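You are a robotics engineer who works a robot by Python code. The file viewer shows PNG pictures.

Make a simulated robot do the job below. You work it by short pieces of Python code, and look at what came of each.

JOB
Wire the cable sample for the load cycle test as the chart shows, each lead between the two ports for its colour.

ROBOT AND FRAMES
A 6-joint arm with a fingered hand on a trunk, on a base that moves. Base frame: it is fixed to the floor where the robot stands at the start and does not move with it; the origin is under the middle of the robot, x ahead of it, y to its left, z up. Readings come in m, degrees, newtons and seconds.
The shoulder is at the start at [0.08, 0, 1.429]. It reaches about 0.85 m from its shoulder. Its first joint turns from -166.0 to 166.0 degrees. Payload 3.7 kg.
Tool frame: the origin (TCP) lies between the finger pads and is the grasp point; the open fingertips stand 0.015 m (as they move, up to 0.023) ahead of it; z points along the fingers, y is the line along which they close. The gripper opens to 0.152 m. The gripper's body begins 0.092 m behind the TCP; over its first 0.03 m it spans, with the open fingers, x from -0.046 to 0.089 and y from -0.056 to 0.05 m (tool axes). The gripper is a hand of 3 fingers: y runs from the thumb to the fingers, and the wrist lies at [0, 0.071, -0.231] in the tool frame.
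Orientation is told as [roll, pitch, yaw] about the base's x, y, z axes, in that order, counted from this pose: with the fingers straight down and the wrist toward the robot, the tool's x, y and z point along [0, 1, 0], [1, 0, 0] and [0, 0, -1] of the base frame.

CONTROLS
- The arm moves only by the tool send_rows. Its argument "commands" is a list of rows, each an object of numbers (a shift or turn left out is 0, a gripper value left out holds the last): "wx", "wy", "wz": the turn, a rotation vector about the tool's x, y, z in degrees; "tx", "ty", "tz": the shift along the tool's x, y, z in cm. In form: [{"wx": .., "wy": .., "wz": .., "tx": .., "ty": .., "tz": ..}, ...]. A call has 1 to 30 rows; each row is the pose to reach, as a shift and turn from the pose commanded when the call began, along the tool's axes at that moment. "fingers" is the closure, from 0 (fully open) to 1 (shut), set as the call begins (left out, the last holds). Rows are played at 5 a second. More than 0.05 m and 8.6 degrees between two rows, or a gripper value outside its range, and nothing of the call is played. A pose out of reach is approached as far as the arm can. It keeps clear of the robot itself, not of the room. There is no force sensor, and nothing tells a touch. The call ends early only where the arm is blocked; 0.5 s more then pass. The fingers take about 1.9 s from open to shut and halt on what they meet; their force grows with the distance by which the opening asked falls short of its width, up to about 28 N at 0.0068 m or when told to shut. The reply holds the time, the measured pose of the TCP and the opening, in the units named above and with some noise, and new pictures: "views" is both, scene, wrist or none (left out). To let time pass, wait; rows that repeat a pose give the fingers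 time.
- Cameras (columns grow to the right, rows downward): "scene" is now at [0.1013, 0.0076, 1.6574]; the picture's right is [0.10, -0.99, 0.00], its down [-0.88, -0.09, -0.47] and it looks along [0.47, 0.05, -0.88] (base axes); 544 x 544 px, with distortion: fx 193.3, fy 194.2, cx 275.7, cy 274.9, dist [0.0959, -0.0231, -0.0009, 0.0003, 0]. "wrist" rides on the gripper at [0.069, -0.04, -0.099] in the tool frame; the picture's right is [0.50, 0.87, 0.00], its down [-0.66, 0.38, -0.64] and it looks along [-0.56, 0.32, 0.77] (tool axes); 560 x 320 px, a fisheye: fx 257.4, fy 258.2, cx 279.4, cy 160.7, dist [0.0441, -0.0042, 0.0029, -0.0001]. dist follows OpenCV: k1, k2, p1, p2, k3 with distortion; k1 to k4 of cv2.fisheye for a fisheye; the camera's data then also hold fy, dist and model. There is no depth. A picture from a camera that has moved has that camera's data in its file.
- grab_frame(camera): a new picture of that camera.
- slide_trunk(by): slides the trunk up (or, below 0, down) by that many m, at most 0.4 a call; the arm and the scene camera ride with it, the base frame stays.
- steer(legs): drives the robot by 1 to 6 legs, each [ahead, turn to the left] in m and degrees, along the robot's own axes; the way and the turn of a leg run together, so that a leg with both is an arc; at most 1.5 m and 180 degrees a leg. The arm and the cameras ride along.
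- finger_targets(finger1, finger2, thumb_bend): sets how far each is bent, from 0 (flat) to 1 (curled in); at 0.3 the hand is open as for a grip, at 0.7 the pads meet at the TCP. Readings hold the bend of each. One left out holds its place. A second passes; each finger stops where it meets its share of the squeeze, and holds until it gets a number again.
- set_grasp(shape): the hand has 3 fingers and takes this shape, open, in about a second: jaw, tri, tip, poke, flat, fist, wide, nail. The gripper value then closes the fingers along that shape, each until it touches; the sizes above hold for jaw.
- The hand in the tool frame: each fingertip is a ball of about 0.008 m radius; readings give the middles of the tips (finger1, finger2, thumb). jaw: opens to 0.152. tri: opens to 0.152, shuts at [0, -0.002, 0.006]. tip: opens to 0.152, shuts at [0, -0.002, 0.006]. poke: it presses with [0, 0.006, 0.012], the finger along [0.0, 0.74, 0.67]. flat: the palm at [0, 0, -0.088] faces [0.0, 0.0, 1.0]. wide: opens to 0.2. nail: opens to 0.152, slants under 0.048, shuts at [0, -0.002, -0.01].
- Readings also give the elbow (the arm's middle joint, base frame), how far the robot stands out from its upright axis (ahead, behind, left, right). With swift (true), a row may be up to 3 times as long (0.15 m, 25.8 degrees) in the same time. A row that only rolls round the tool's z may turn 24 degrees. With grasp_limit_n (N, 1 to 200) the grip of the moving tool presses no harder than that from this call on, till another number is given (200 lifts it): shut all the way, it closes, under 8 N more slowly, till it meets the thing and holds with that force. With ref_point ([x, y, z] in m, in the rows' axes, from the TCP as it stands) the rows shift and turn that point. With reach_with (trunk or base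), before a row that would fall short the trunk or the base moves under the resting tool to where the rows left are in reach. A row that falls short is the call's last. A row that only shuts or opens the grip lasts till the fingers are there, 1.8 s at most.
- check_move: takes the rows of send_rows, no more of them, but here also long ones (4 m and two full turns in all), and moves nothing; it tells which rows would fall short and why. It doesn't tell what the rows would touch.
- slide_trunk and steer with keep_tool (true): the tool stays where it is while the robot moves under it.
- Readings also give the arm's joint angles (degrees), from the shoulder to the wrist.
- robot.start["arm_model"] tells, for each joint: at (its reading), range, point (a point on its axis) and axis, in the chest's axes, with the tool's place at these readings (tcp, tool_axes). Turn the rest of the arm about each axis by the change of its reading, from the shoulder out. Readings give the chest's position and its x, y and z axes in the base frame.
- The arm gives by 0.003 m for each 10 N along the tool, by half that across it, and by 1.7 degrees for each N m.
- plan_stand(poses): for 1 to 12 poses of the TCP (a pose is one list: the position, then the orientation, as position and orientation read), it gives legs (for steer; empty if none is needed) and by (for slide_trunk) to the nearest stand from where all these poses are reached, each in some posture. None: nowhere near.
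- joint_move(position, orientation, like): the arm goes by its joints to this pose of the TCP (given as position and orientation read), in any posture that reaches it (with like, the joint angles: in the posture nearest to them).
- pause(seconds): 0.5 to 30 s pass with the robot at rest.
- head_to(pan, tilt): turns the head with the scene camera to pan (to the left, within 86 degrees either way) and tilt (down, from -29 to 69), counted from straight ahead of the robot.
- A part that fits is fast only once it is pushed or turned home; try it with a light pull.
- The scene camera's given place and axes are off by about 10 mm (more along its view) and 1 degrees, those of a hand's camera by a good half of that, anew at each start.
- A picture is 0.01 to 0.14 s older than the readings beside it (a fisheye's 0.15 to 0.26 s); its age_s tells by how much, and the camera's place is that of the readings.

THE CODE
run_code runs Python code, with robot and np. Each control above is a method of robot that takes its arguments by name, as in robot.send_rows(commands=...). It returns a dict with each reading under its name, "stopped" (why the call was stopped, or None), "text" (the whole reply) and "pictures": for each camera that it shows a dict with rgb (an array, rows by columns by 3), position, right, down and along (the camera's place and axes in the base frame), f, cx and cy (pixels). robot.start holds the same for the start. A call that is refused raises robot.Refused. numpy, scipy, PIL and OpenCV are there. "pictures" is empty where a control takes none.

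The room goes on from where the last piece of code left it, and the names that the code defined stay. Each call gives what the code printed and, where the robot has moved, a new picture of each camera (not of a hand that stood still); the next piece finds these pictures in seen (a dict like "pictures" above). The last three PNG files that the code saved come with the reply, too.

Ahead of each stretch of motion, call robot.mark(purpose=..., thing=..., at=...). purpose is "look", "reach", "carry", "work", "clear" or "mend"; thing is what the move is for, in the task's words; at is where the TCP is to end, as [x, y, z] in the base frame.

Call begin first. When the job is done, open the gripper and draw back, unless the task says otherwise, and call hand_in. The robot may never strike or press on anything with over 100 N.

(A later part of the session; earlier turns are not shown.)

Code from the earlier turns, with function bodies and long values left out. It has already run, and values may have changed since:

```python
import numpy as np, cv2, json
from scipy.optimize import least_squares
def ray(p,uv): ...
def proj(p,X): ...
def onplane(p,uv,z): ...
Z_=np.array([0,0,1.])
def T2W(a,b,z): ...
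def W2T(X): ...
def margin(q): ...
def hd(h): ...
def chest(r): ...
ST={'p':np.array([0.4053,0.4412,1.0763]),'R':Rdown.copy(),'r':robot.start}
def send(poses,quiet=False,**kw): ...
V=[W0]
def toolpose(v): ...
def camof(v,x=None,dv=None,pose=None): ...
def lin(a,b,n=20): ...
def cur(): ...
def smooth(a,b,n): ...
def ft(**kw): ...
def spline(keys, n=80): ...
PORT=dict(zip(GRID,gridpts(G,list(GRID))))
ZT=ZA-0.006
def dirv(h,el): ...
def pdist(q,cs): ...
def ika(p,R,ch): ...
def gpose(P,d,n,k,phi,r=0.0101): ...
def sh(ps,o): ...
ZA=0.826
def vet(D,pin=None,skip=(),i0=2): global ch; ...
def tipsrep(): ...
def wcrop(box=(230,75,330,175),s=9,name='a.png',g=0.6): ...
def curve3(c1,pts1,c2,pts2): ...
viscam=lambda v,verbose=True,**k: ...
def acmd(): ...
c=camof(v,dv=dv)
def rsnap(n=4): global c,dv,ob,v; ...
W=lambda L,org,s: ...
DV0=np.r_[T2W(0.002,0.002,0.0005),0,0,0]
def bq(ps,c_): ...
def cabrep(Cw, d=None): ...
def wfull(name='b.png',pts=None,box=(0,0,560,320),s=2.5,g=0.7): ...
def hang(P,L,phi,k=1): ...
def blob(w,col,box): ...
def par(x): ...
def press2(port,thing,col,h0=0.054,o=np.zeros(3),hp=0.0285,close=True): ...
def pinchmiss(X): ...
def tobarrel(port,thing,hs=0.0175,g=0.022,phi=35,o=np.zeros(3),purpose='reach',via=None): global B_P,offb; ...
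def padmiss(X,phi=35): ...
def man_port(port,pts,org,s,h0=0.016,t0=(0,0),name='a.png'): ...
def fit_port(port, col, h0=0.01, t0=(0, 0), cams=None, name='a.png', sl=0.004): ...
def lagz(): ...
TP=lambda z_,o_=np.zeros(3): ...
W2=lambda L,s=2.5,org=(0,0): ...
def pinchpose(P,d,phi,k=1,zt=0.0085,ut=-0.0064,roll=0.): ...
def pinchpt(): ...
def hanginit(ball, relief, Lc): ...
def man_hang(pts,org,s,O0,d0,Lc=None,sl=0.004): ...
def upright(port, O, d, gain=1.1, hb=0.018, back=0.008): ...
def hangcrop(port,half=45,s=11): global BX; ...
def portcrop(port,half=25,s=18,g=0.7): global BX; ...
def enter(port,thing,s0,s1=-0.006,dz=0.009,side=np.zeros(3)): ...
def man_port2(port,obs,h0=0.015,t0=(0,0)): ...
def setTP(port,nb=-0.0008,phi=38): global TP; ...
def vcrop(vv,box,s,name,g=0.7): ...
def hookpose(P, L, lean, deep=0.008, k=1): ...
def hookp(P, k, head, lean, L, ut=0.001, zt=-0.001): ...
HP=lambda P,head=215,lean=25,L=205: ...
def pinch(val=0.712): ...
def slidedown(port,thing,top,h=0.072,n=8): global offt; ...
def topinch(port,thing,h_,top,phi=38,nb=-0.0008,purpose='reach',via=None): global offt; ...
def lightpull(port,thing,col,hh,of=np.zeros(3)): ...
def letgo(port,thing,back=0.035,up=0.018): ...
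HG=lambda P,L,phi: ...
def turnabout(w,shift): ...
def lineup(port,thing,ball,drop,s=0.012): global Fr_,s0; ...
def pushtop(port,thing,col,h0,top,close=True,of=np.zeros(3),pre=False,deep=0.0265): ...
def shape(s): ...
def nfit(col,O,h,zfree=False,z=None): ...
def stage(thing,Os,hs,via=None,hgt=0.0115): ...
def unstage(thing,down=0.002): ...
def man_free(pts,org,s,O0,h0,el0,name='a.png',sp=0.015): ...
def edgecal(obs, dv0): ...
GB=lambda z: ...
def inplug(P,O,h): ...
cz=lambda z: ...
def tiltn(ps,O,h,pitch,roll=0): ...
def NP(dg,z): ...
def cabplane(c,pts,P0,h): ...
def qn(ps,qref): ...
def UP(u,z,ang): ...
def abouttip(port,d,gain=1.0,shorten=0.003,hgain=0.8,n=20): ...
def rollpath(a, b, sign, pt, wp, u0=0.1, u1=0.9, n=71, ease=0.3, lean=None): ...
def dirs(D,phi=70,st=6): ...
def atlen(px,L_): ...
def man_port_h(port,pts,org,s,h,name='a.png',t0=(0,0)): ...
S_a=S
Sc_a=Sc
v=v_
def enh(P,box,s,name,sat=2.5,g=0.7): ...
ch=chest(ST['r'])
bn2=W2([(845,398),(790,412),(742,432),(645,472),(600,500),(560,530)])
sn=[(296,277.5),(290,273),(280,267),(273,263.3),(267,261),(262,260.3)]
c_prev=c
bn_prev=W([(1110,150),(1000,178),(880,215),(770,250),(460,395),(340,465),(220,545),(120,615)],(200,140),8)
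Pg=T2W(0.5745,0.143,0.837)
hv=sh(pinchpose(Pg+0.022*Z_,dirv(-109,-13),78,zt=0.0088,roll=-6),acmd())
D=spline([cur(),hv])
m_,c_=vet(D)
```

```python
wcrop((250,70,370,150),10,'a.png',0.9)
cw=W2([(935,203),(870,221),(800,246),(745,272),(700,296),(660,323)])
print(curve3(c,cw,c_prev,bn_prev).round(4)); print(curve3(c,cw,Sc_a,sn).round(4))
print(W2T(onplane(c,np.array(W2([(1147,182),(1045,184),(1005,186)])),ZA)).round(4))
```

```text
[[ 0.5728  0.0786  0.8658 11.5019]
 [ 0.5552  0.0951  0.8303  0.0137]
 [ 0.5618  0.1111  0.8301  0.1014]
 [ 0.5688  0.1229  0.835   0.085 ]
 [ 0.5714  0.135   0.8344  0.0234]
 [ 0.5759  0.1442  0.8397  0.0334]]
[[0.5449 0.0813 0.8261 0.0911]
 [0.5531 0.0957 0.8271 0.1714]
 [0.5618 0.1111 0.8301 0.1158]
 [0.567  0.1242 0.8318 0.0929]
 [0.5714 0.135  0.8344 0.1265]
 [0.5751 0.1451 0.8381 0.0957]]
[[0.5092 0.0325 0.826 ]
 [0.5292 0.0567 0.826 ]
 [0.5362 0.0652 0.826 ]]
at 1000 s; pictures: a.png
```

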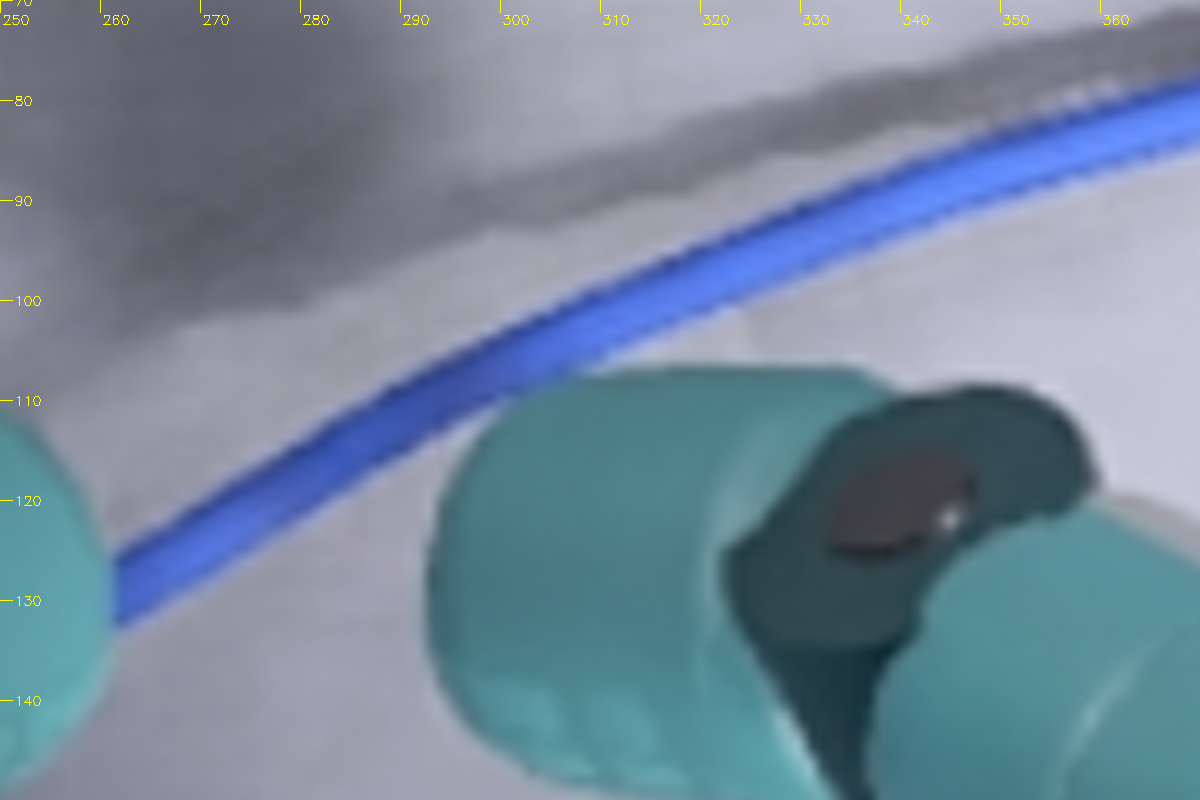

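```python
Cw=np.array([T2W(*x) for x in [(0.5449,0.0813,0.8262),(0.5535,0.0957,0.8277),(0.5618,0.1111,0.830),(0.5672,0.124,0.8323),(0.5714,0.135,0.8346),(0.5753,0.145,0.8382),(0.5808,0.160,0.8425)]])
Pg=T2W(0.5682,0.1265,0.8328); off=acmd(); off[2]+=0.0012
tg=sh(pinchpose(Pg,dirv(-111,-11),73,zt=0.0088,roll=-8),off); D=lin(cur(),tg,12); m_,c_=vet(D)
if m_>2:
    robot.mark(purpose='reach',thing='blue lead',at=tg[0].tolist()); send(smooth(cur(),tg,6)+[tg]*2); rsnap(4); wfull('b.png',Cw); wcrop((225,100,325,200),10,'a.png'); cabrep(Cw)
```

```text
q end [  1.  22.   0.  76.   6. -68. 166.] margin 5.6 min|q6| 68.0 {'table': (-3, 12, 11), 'box': (17, 16, 6), 'chart': (225, 16, 2), 'plugs': (60, 16, 2)}
t 1001.3 stopped None tcp [0.563  0.1239 0.839 ] err mm [-2.2  0.7 -0. ] rot [ 0.2 -0.2  0. ] q [1.2, 21.2, 0.0, 77.1, 6.0, -68.4, 166.1] w 0.0206 bend [0.65, 0.65, 0.64] chz 1.3796
too few ring points
cable from pair middle: side -3.7 above 0.6 | tip heights over table [16.7 15.9 12.3] dist [np.float64(7.3), np.float64(19.2), np.float64(11.8)]
at 1001 s; pictures: scene, wrist, b.png, a.png
```

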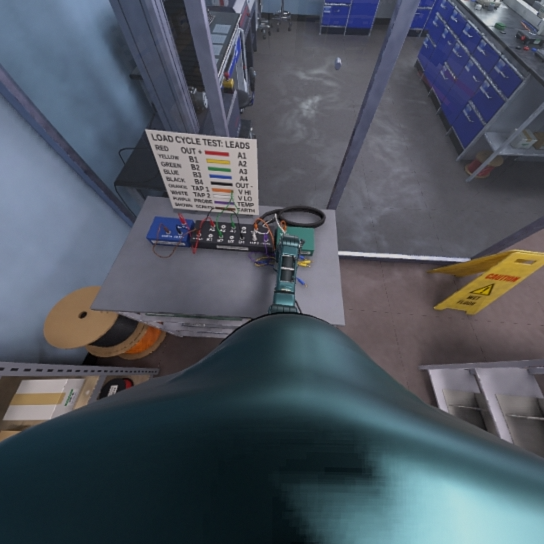

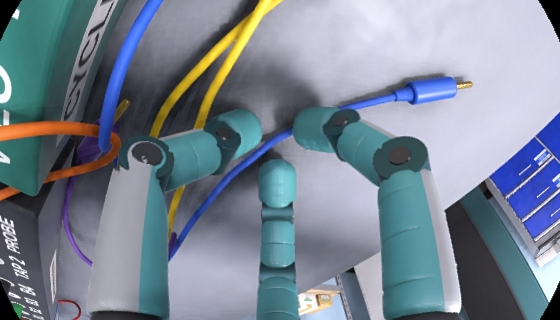

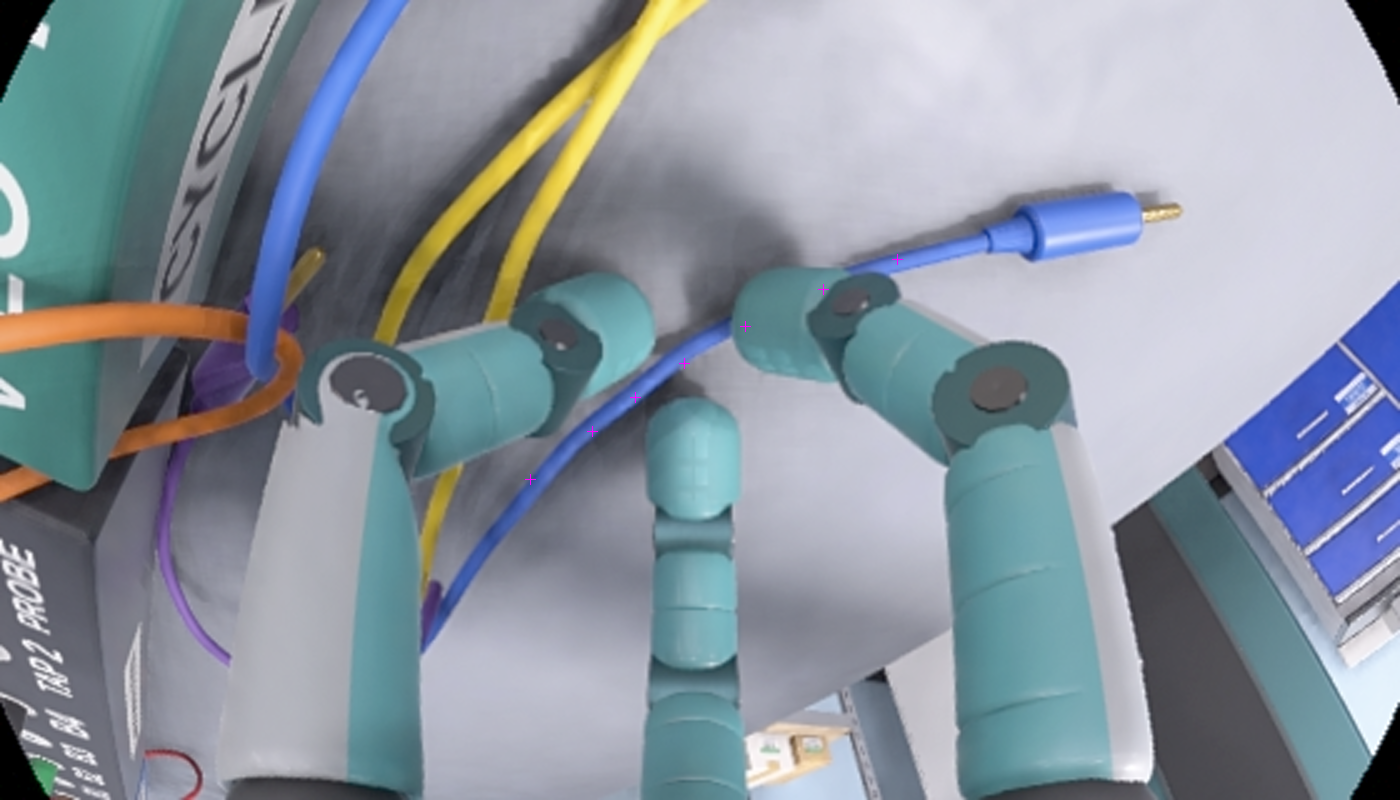

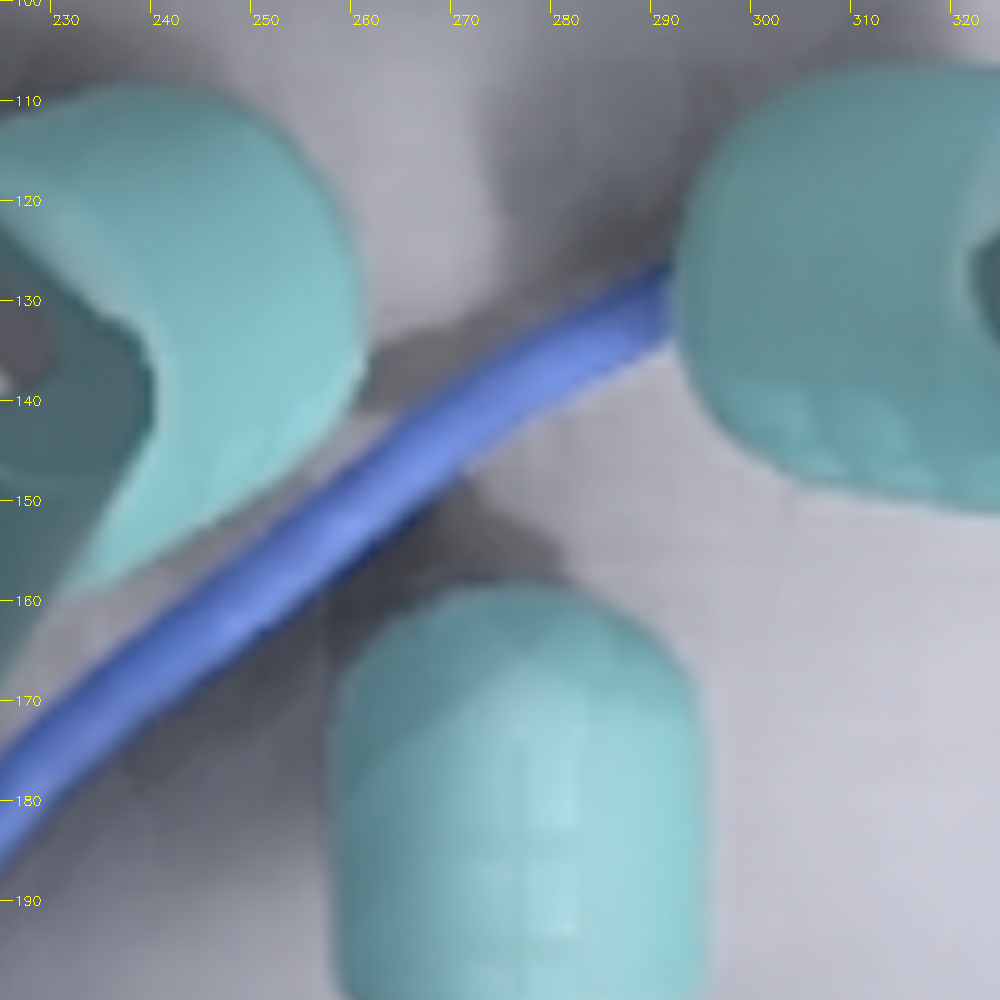

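```python
dv_prev=viscam(V[-2])[1]; print(DV0*1000,dv_prev*1000)
dv=dv_prev.copy(); c=camof(v,dv=dv); cabrep(Cw)
print(W2T(onplane(c,np.array(W2([(1138,217),(1030,233),(988,241)])),ZA)).round(4)); wfull('b.png',Cw,box=(180,60,480,220),s=4.5)
```

```text
rings {'B2': 21, 'B3': 24, 'B4': 22, 'TAP2': 28, 'PROBE': 17, 'VLO': 7} dv [ 4.4 -1.3  2.1] [-0.   -0.    0.16] med 0.12 actual-cmd [ 2.4 -2.4  1.9]
[2.7048 0.827  0.5    0.     0.     0.    ] [ 3.2497 -3.1964  2.1365 -0.0105 -0.0049  2.7775]
cable from pair middle: side -0.6 above -1.8 | tip heights over table [18.4 17.6 13.9] dist [np.float64(9.4), np.float64(16.2), np.float64(14.9)]
[[0.505  0.0279 0.826 ]
 [0.5257 0.0526 0.826 ]
 [0.5325 0.0612 0.826 ]]
at 1001 s; pictures: b.png
```

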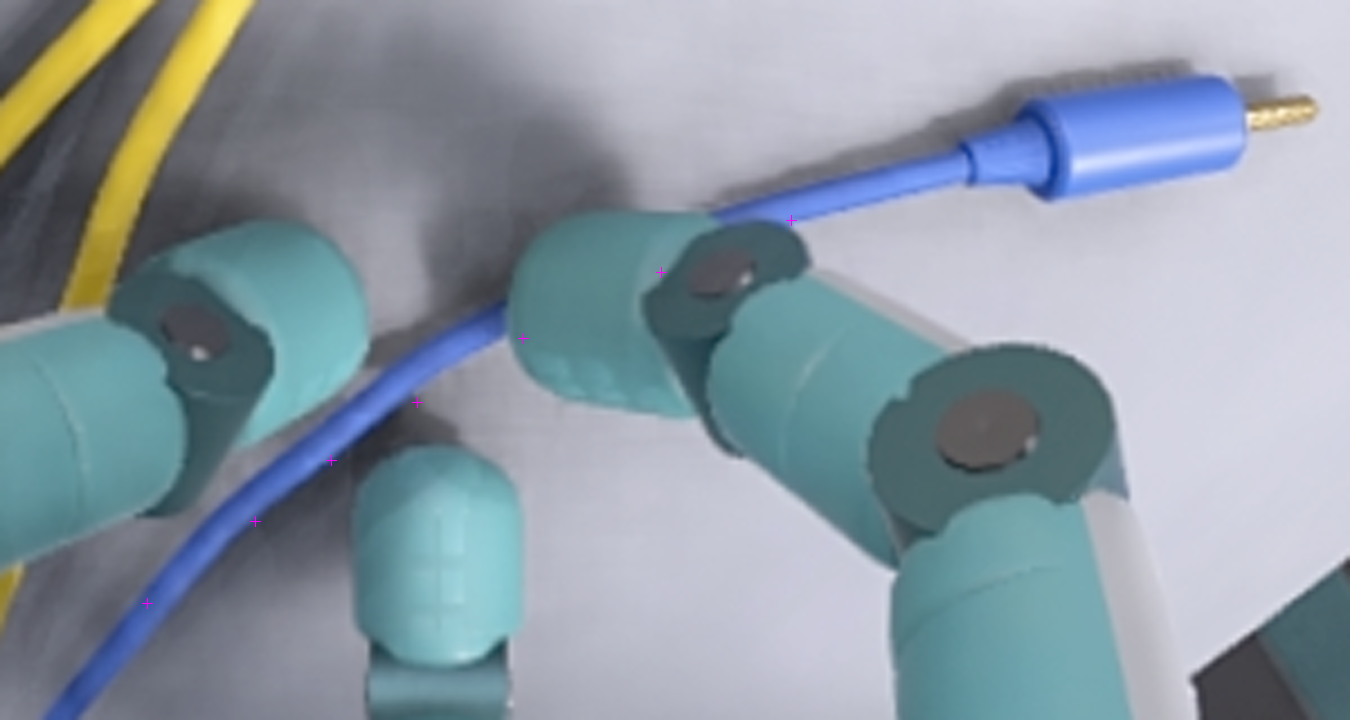

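```python
ft(finger1=0.50); tipsrep(); rsnap(4); dv=dv_prev.copy(); c=camof(v,dv=dv); cabrep(Cw); wfull('b.png',Cw,box=(180,60,480,220),s=4.5); wcrop((225,100,325,200),10,'a.png')
```

```text
t 1002.3 stopped None tcp [0.5628 0.1239 0.8394] err mm [-2.4  0.6  0.4] rot [ 0.2 -0.3  0. ] q [1.2, 21.1, 0.0, 77.3, 6.0, -68.4, 166.1] w 0.0418 bend [0.5, 0.65, 0.65] chz 1.3796
tips r,z [(0.0454, 0.0052), (0.0182, 0.0065), (0.018, 0.006)]
tips [[39.0, 23.3, 5.2], [-15.8, 9.0, 6.5], [-0.7, -18.0, 6.0]] gap 30.9
too few ring points
cable from pair middle: side -0.9 above -2.2 | tip heights over table [22.6 17.9 14.3] dist [np.float64(17.4), np.float64(16.5), np.float64(14.7)]
at 1002 s; pictures: scene, wrist, b.png, a.png
```

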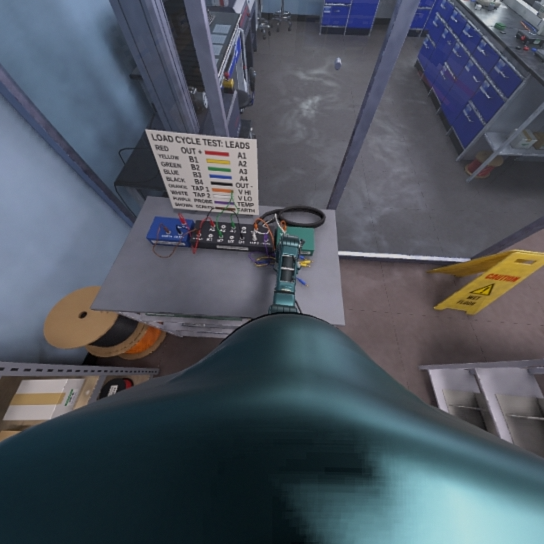

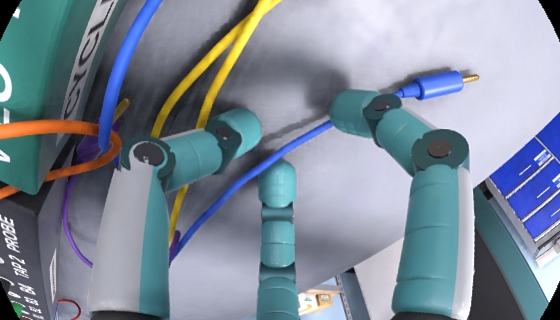

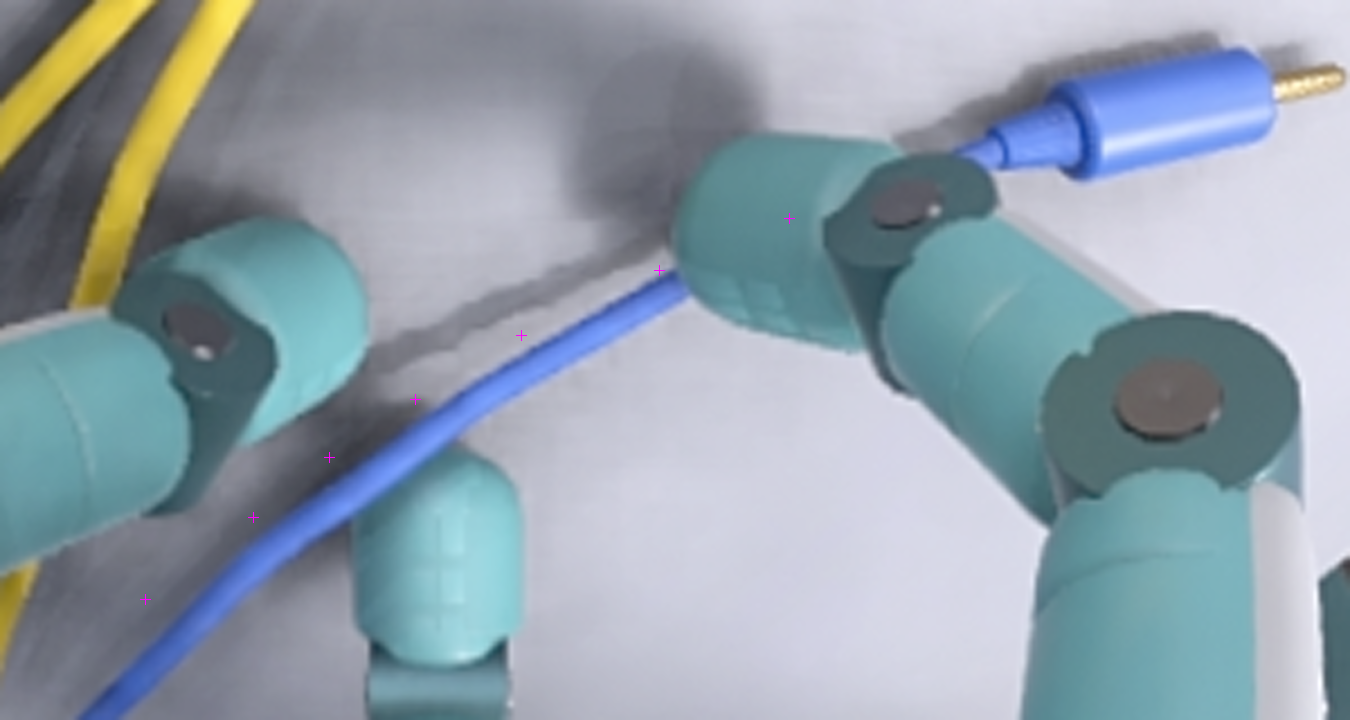

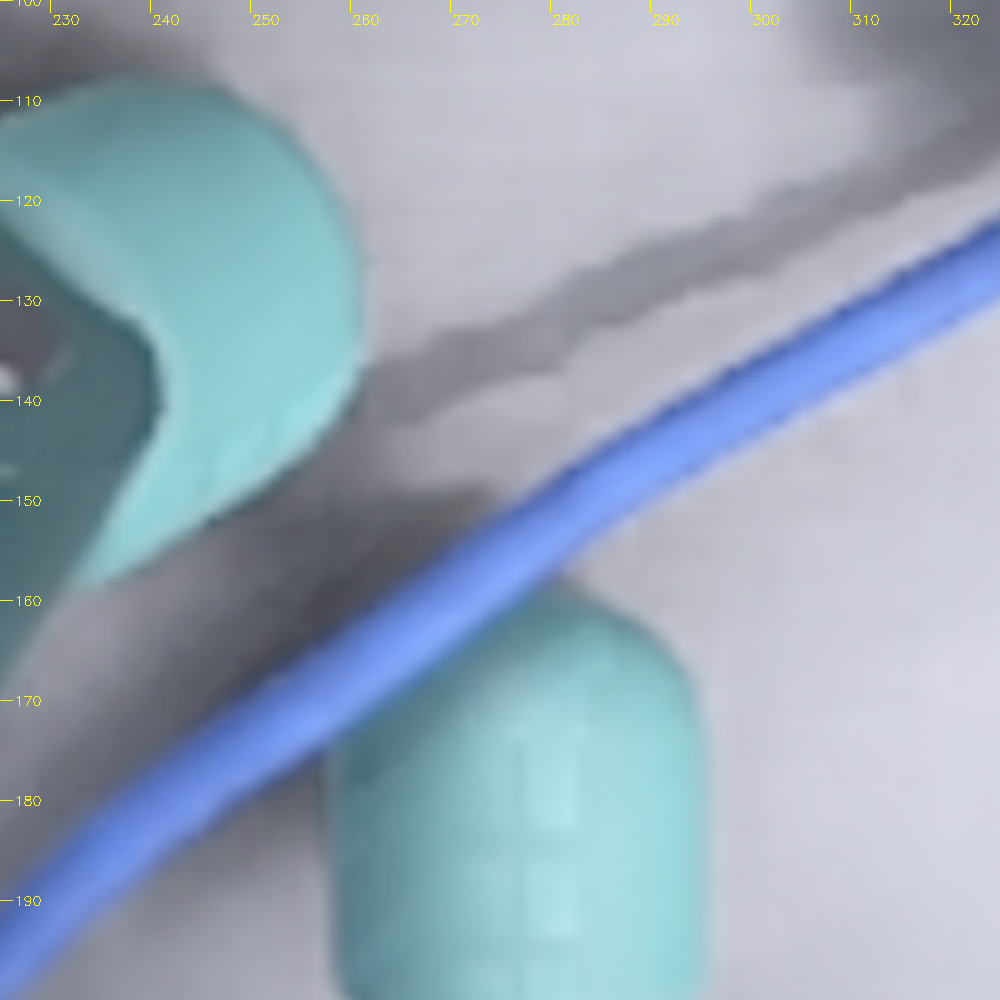

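```python
v_=v; vp=[x for x in V if abs(x['r']['time']-999.5)<0.3][-1]; cp=camof(vp,dv=dv_prev)
v=vp; wcrop((50,80,130,160),10,'a.png',0.6); v=v_; wcrop((0,160,80,240),10,'b.png',0.6)
v=V[364]; wcrop((120,100,200,180),10,'c.png',0.6); v=v_
```

```text
at 1002 s; pictures: a.png, b.png, c.png
```

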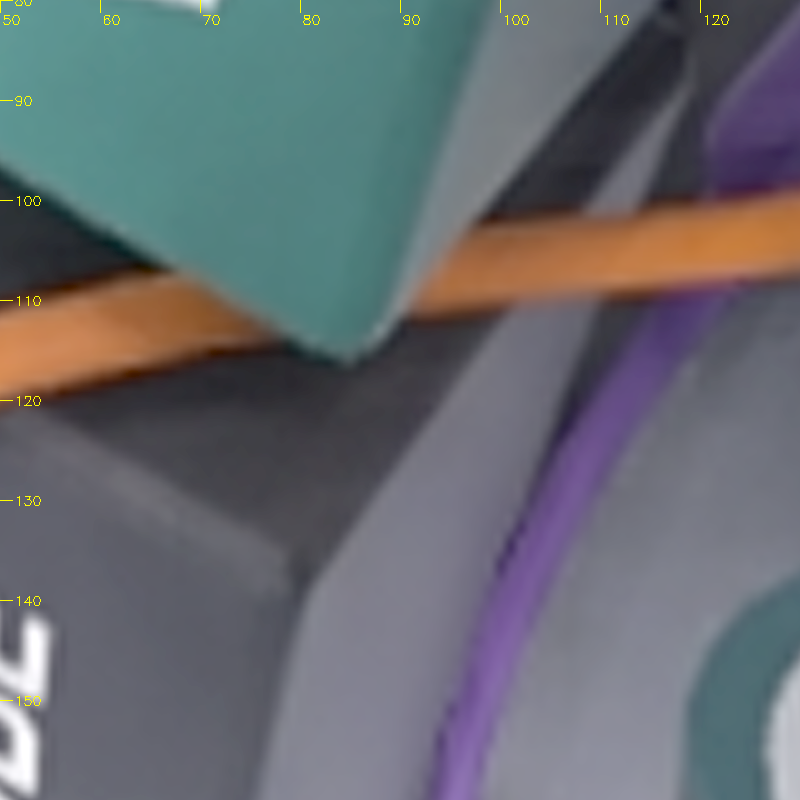

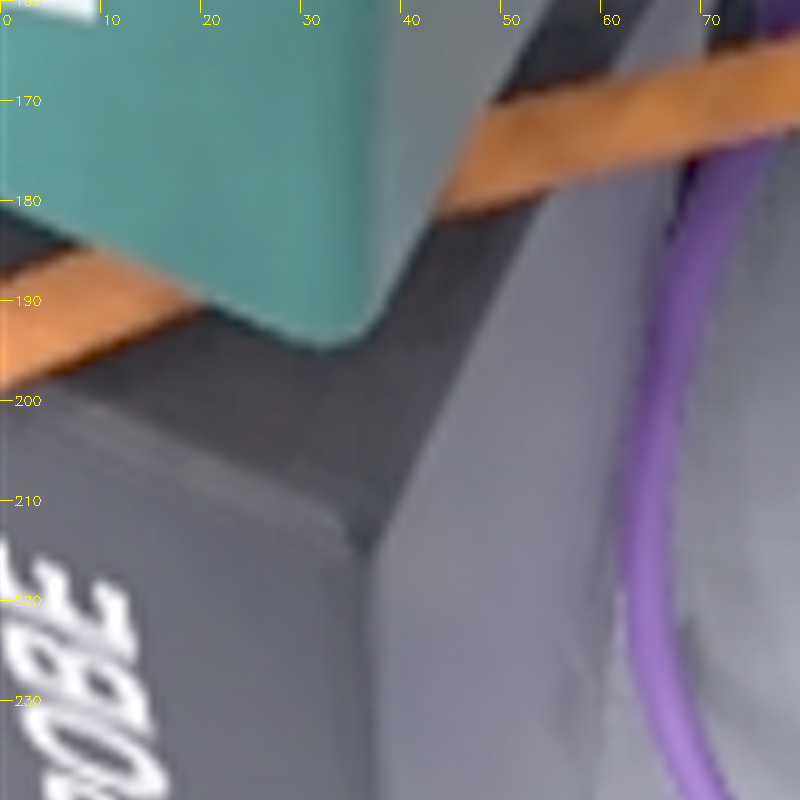

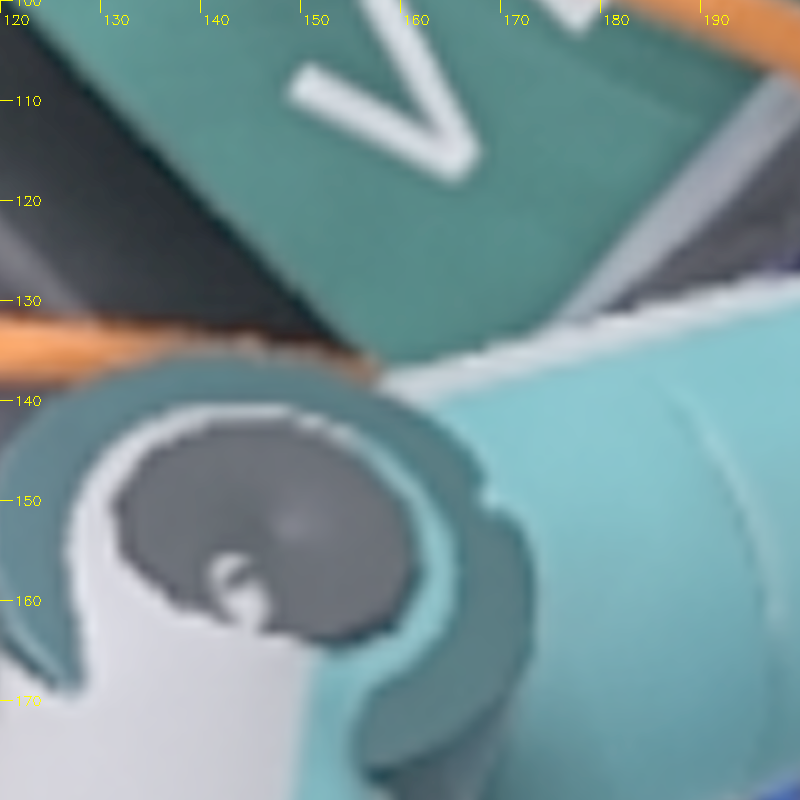

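```python
Xl=onplane(cp,np.array([(85.3,116),(80.3,139)]),0.8705); print(W2T(Xl).round(4)); obs=np.array([(32.8,194.7),(36.8,215)]); print(proj(c,Xl),obs)
yp=W2([(640,8),(575,62),(505,125),(455,200),(400,272),(378,315)]); Yl=onplane(cp,np.array(yp),0.822)
yn_=W2([(700,3),(610,70),(540,130),(470,200),(415,270),(388,335)])
def res(x):
    c_=camof(v,dv=dv_prev+np.r_[x,0,0,0]); return np.r_[(proj(c_,Xl)-obs).ravel()/0.7,[pdist(u,[np.array(yn_)])/1.0 for u in proj(c_,Yl)[1:5]],x/0.003]
s=least_squares(res,np.zeros(3),x_scale=0.001); print(W2T(s.x)*1000,s.fun.round(1))
```

```text
[[0.6618 0.1725 0.8705]
 [0.6609 0.19   0.8705]]
[[ 34.4445 189.5858]
 [ 36.0282 210.837 ]] [[ 32.8 194.7]
 [ 36.8 215. ]]
[  8.6125  35.1248 -19.5105] [  1.4 -10.6  -0.8   3.8   2.9   0.5  -8.6  16.9   8.    9.   -6.5]
at 1002 s; pictures: none, as the robot has not moved
```

```python
def res(x):
    c_=camof(v,dv=dv_prev+np.r_[x,0,0,0]); return np.r_[(proj(c_,Xl)-obs).ravel()/0.7,x/0.002]
s=least_squares(res,np.zeros(3),x_scale=0.001); print(W2T(s.x)*1000,s.fun.round(1)); dv=dv_prev+np.r_[s.x,0,0,0]; c=camof(v,dv=dv); cabrep(Cw)
cn=W([(990,255),(800,370),(600,485),(420,615),(250,725),(30,930)],(225,100),10)
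# height of the cable if it still lies over its old plan line
r_=ray(c,np.array(cn)); out=[]
for r1 in r_:
    ts=np.linspace(0.08,0.2,1200); X=c['position']+ts[:,None]*r1/np.linalg.norm(r1); e=np.array([abs(pdist(x,[W2T(Cw)[:,:2]*1000])) for x in W2T(X)[::4,:2]*1000]); out.append(W2T(X[e.argmin()*4]))
print(np.round(out,4))
```

```text
[ 0.4783 -1.1065 -1.6035] [ 1.5 -0.3 -1.6  0.3 -0.  -0.6 -0.8]
cable from pair middle: side 0.1 above -0.9 | tip heights over table [21.  16.3 12.7] dist [np.float64(16.4), np.float64(15.4), np.float64(15.6)]
[[0.5543 0.0969 0.829 ]
 [0.5594 0.1069 0.8319]
 [0.5644 0.1171 0.8342]
 [0.5685 0.127  0.8373]
 [0.5721 0.1367 0.839 ]
 [0.577  0.1498 0.8455]]
at 1002 s; pictures: none, as the robot has not moved
```

```python
Cw=np.array([T2W(*x) for x in [(0.5543,0.0969,0.829),(0.5594,0.1069,0.8318),(0.5644,0.1171,0.8343),(0.5685,0.127,0.837),(0.5721,0.1367,0.8397),(0.577,0.1498,0.845)]])
dvx=dv.copy(); e_,ab_,n_=cabrep(Cw)
t2=(cur()[0]+0.0052*n_,cur()[1]); send([t2]*3,quiet=True)
ft(finger2=0.682,thumb_bend=0.68); rsnap(4); dv=dvx.copy(); c=camof(v,dv=dv); wcrop((225,100,325,200),10,'a.png'); cabrep(Cw)
```

```text
cable from pair middle: side 0.5 above 3.2 | tip heights over table [21.  16.3 12.7] dist [np.float64(22.5), np.float64(15.3), np.float64(16.3)]
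t 1003.9 stopped None tcp [0.5635 0.1207 0.8421] err mm [-1.8 -1.2 -1.9] rot [ 0.2 -0.2  0.1] q [1.5, 21.2, 0.0, 78.0, 6.1, -69.4, 165.9] w 0.0381 bend [0.5, 0.68, 0.69] chz 1.3796
tips r,z [(0.046, 0.0068), (0.0118, 0.0058), (0.012, 0.0074)]
too few ring points
cable from pair middle: side 1.1 above -0.3 | tip heights over table [21.8 19.  14.7] dist [np.float64(24.8), np.float64(9.1), np.float64(11.3)]
at 1004 s; pictures: scene, wrist, a.png
```

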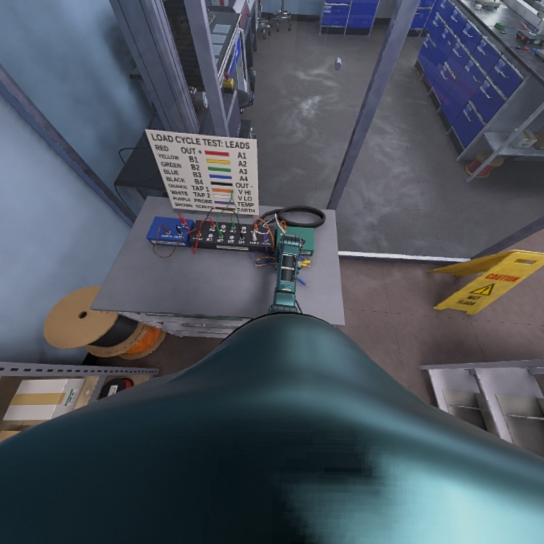

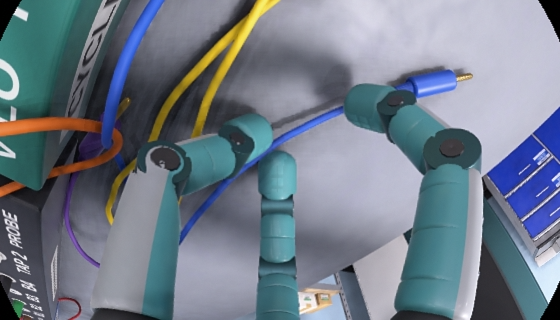

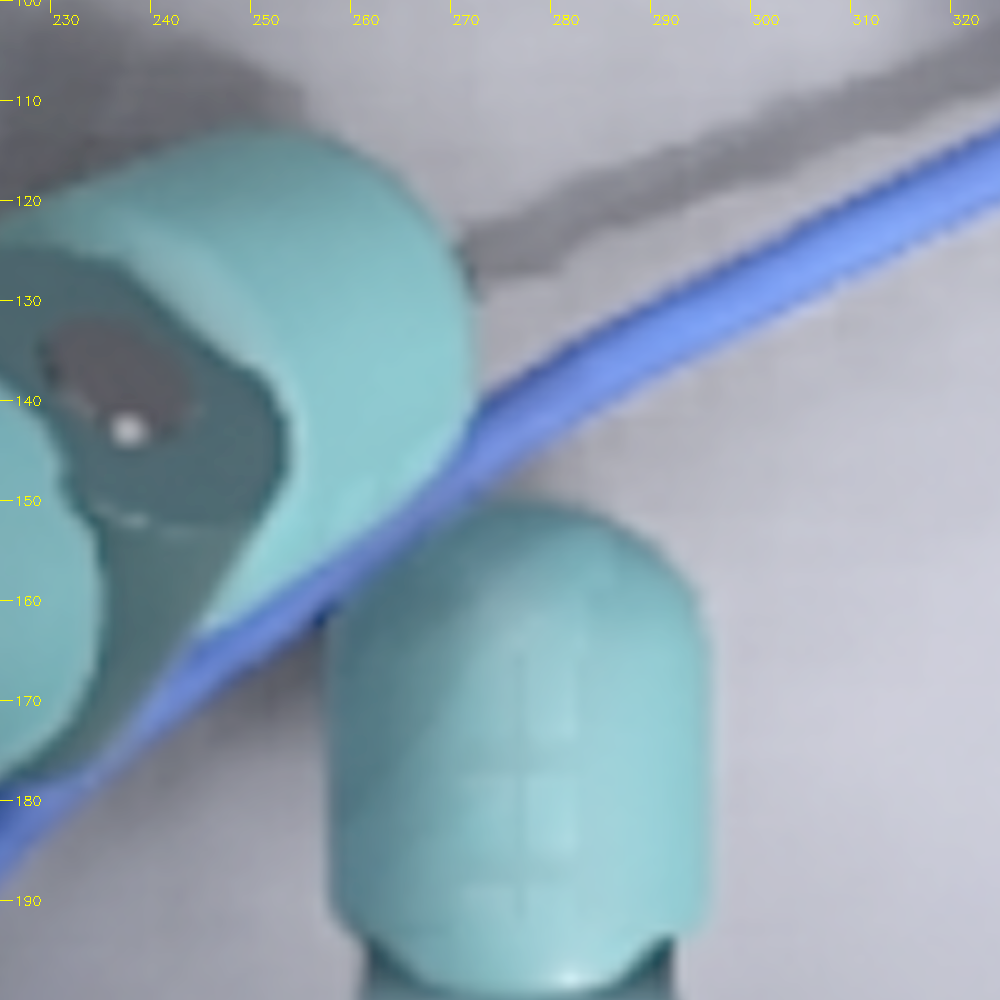

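```python
print(proj(c,Cw).round(1)); pinch(); rsnap(3); dv=dvx.copy(); c=camof(v,dv=dv); wcrop((225,100,325,200),10,'a.png')
```

```text
[[320.7 124.4]
 [301.9 135.7]
 [282.4 147.2]
 [264.7 159.4]
 [248.1 171.7]
 [226.4 190.2]]
t 1004.8 stopped None tcp [0.5634 0.1206 0.842 ] err mm [-1.9 -1.2 -2. ] rot [ 0.2 -0.2  0. ] q [1.5, 21.2, 0.0, 78.0, 6.1, -69.4, 165.9] w 0.0365 bend [0.5, 0.69, 0.7] chz 1.3796
tips r,z [(0.046, 0.0068), (0.0098, 0.0053), (0.0087, 0.0073)]
tips [[39.9, 22.8, 6.8], [-8.5, 4.9, 5.3], [0.5, -8.7, 7.3]] gap 16.4
too few ring points
at 1005 s; pictures: scene, wrist, a.png
```

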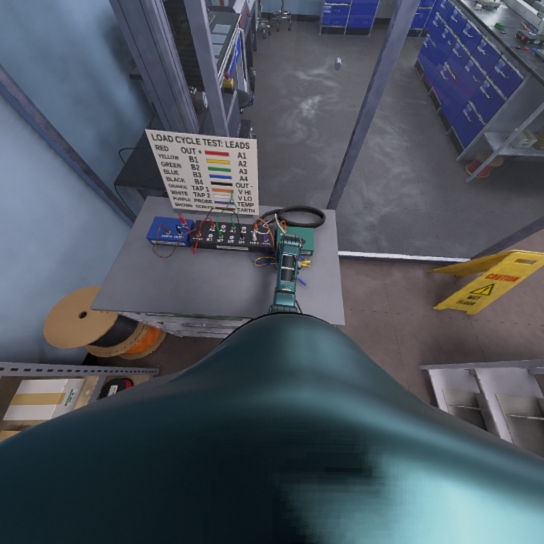

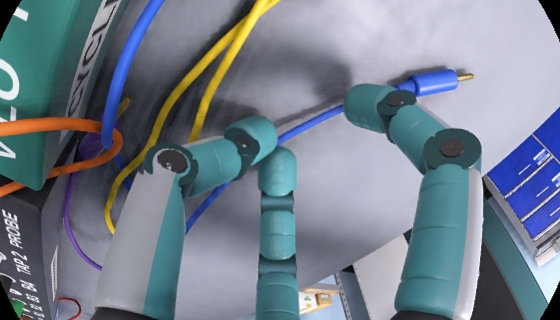

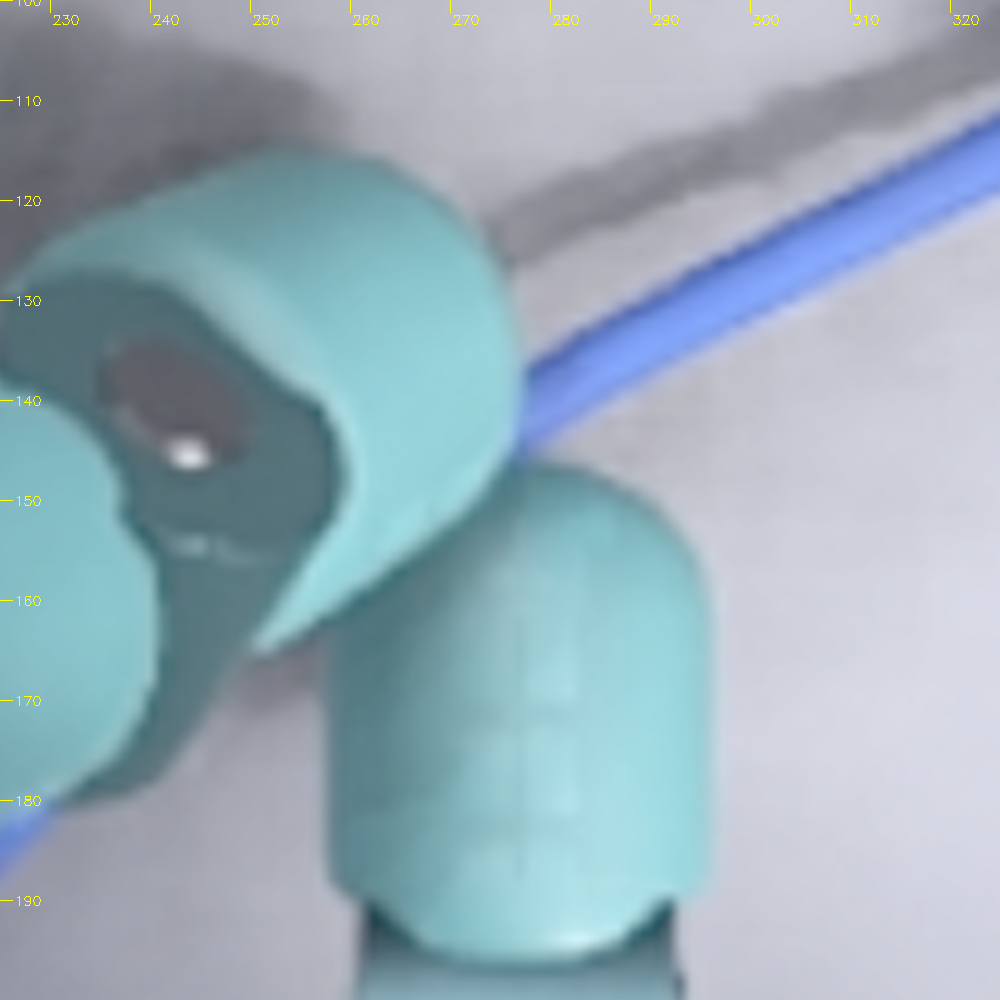

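```python
robot.mark(purpose='mend',thing='blue lead',at=(cur()[0]-0.003*Z_).tolist())
ft(finger2=0.675,thumb_bend=0.672)
t2=(cur()[0]-0.003*n_,cur()[1]); send([t2]*3); rsnap(4); dv=dvx.copy(); c=camof(v,dv=dv); wcrop((225,100,325,200),10,'a.png'); cabrep(Cw)
```

```text
t 1005.7 stopped None tcp [0.5634 0.1206 0.842 ] err mm [-1.9 -1.2 -2. ] rot [ 0.2 -0.2  0. ] q [1.5, 21.2, 0.0, 78.0, 6.1, -69.4, 165.9] w 0.0393 bend [0.5, 0.67, 0.67] chz 1.3796
tips r,z [(0.046, 0.0068), (0.0138, 0.0058), (0.0145, 0.0073)]
t 1006.4 stopped None tcp [0.5622 0.1212 0.8398] err mm [-3.1 -1.4 -1.3] rot [ 0.2 -0.1  0.1] q [1.3, 21.2, 0.0, 77.4, 6.1, -68.7, 166.0] w 0.0393 bend [0.5, 0.67, 0.67] chz 1.3796
too few ring points
cable from pair middle: side 1.8 above 1.0 | tip heights over table [20.7 18.1 13.2] dist [np.float64(24.1), np.float64(10.5), np.float64(14.2)]
at 1006 s; pictures: scene, wrist, a.png
```

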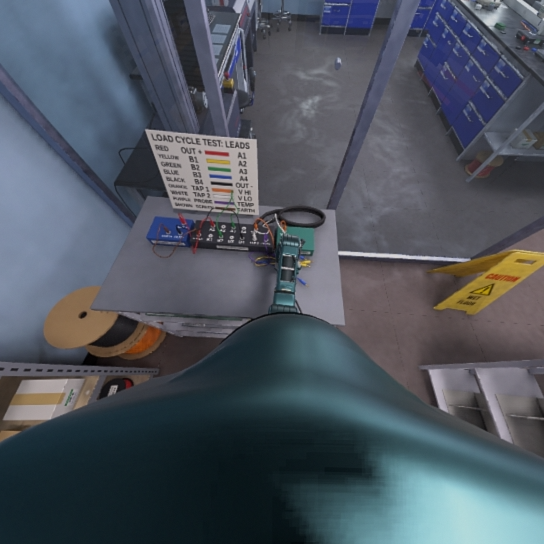

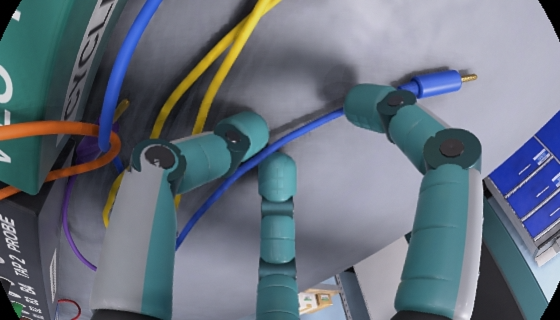

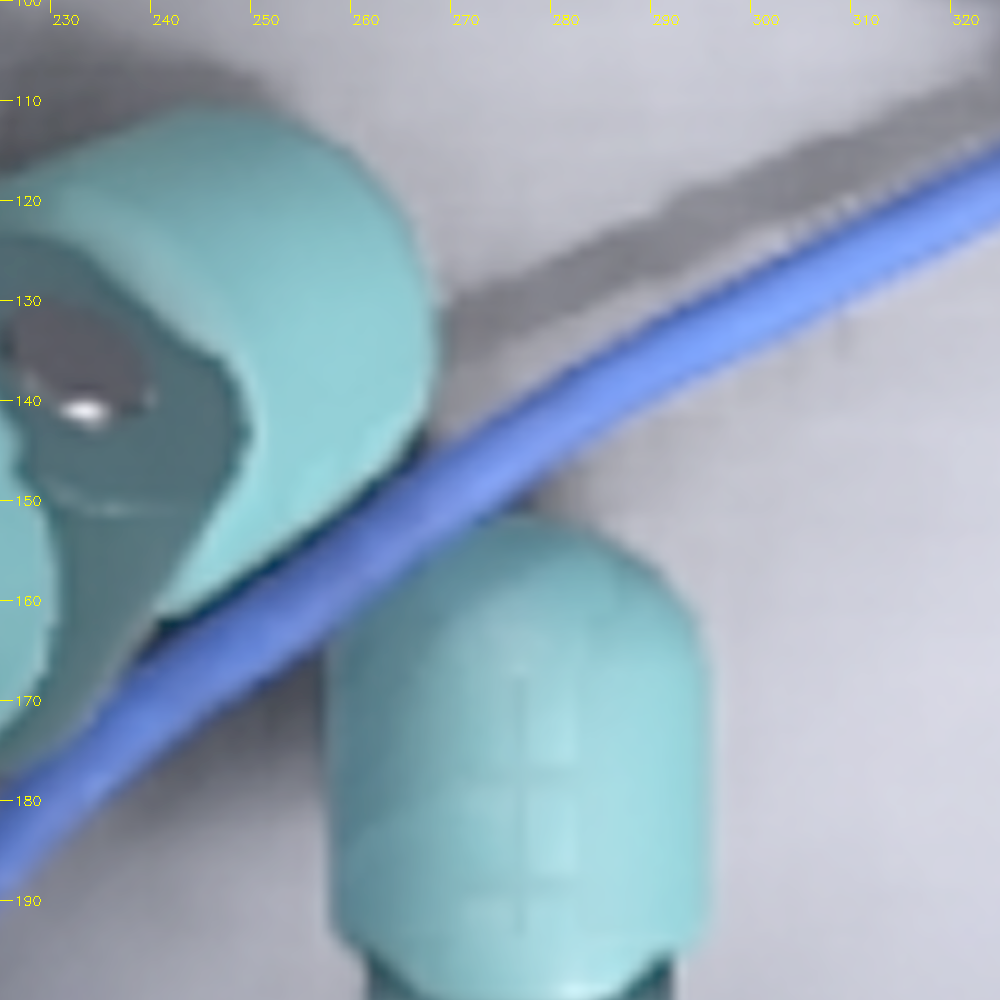

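```python
Cw0=np.array([T2W(*x) for x in [(0.5449,0.0813,0.8262),(0.5535,0.0957,0.8277),(0.5618,0.1111,0.830),(0.5672,0.124,0.8323),(0.5714,0.135,0.8346),(0.5753,0.145,0.8382),(0.5808,0.160,0.8425)]])
shp=W2T(onplane(cp,np.array(W([(200,320),(350,270),(500,235),(700,180),(900,120),(1100,60)],(250,70),10)),ZT)); print(shp.round(4))
for x in W2T(Cw0)[1:6]:
    print('h',round((x[2]-ZT)*1000,1),'offset',round(pdist(x[:2]*1000,[shp[:,:2]*1000]),1))
shn=W2T(onplane(c,np.array(W([(470,325),(600,265),(750,200),(900,140),(990,100)],(225,100),10)),ZT)); print(shn.round(4))
cn=W([(990,180),(800,280),(600,400),(420,503),(250,630),(60,800)],(225,100),10)
for z in (0.828,0.831,0.834):
    X=W2T(onplane(c,np.array(cn[:4]),z)); print(z,[round(pdist(x[:2]*1000,[shn[:,:2]*1000]),1) for x in X],X[3].round(4))
p,R=toolpose(v); print(W2T(p+dv[:3]+np.array(v['r']['fingertips'])@R.T).round(4))
```

```text
[[0.5768 0.1374 0.8198]
 [0.5723 0.1284 0.8198]
 [0.5673 0.1204 0.8198]
 [0.5611 0.1092 0.8198]
 [0.5553 0.0978 0.8198]
 [0.5496 0.0862 0.8198]]
h 7.9 offset -0.7
h 10.2 offset -0.3
h 12.5 offset -2.0
h 14.8 offset -3.8
h 18.4 offset -7.8
[[0.5674 0.1199 0.8198]
 [0.5642 0.1127 0.8198]
 [0.5603 0.1046 0.8198]
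 [0.5563 0.0968 0.8198]
 [0.5542 0.092  0.8198]]
0.828 [np.float64(1.6), np.float64(0.3), np.float64(-1.8), np.float64(-6.6)] [0.5668 0.1265 0.828 ]
0.831 [np.float64(4.1), np.float64(2.7), np.float64(0.7), np.float64(-5.0)] [0.5688 0.1247 0.831 ]
0.834 [np.float64(6.5), np.float64(5.2), np.float64(3.2), np.float64(4.5)] [0.5708 0.1228 0.834 ]
[[0.5528 0.0758 0.8405]
 [0.5583 0.1296 0.8379]
 [0.5812 0.1218 0.833 ]]
at 1006 s; pictures: none, as the robot has not moved
```

```python
t2=(cur()[0]-0.0024*Z_,cur()[1]); send([t2]*3); pinch(); rsnap(3); dv=dvx.copy(); c=camof(v,dv=dv); wcrop((225,100,325,200),10,'a.png')
```

```text
t 1007.5 stopped None tcp [0.5625 0.1219 0.8368] err mm [-2.7 -0.8 -1.9] rot [ 0.2 -0.1  0. ] q [1.3, 21.2, 0.0, 77.0, 6.1, -68.3, 165.9] w 0.0399 bend [0.5, 0.67, 0.66] chz 1.3796
t 1008.8 stopped None tcp [0.5624 0.1219 0.8366] err mm [-2.8 -0.8 -2.1] rot [ 0.2 -0.1  0. ] q [1.3, 21.2, 0.0, 76.9, 6.1, -68.2, 165.9] w 0.0355 bend [0.5, 0.69, 0.69] chz 1.3796
tips r,z [(0.046, 0.0068), (0.0103, 0.0069), (0.008, 0.0047)]
tips [[39.9, 22.8, 6.8], [-9.2, 4.6, 6.9], [-0.1, -8.0, 4.7]] gap 15.7
too few ring points
at 1009 s; pictures: scene, wrist, a.png
```

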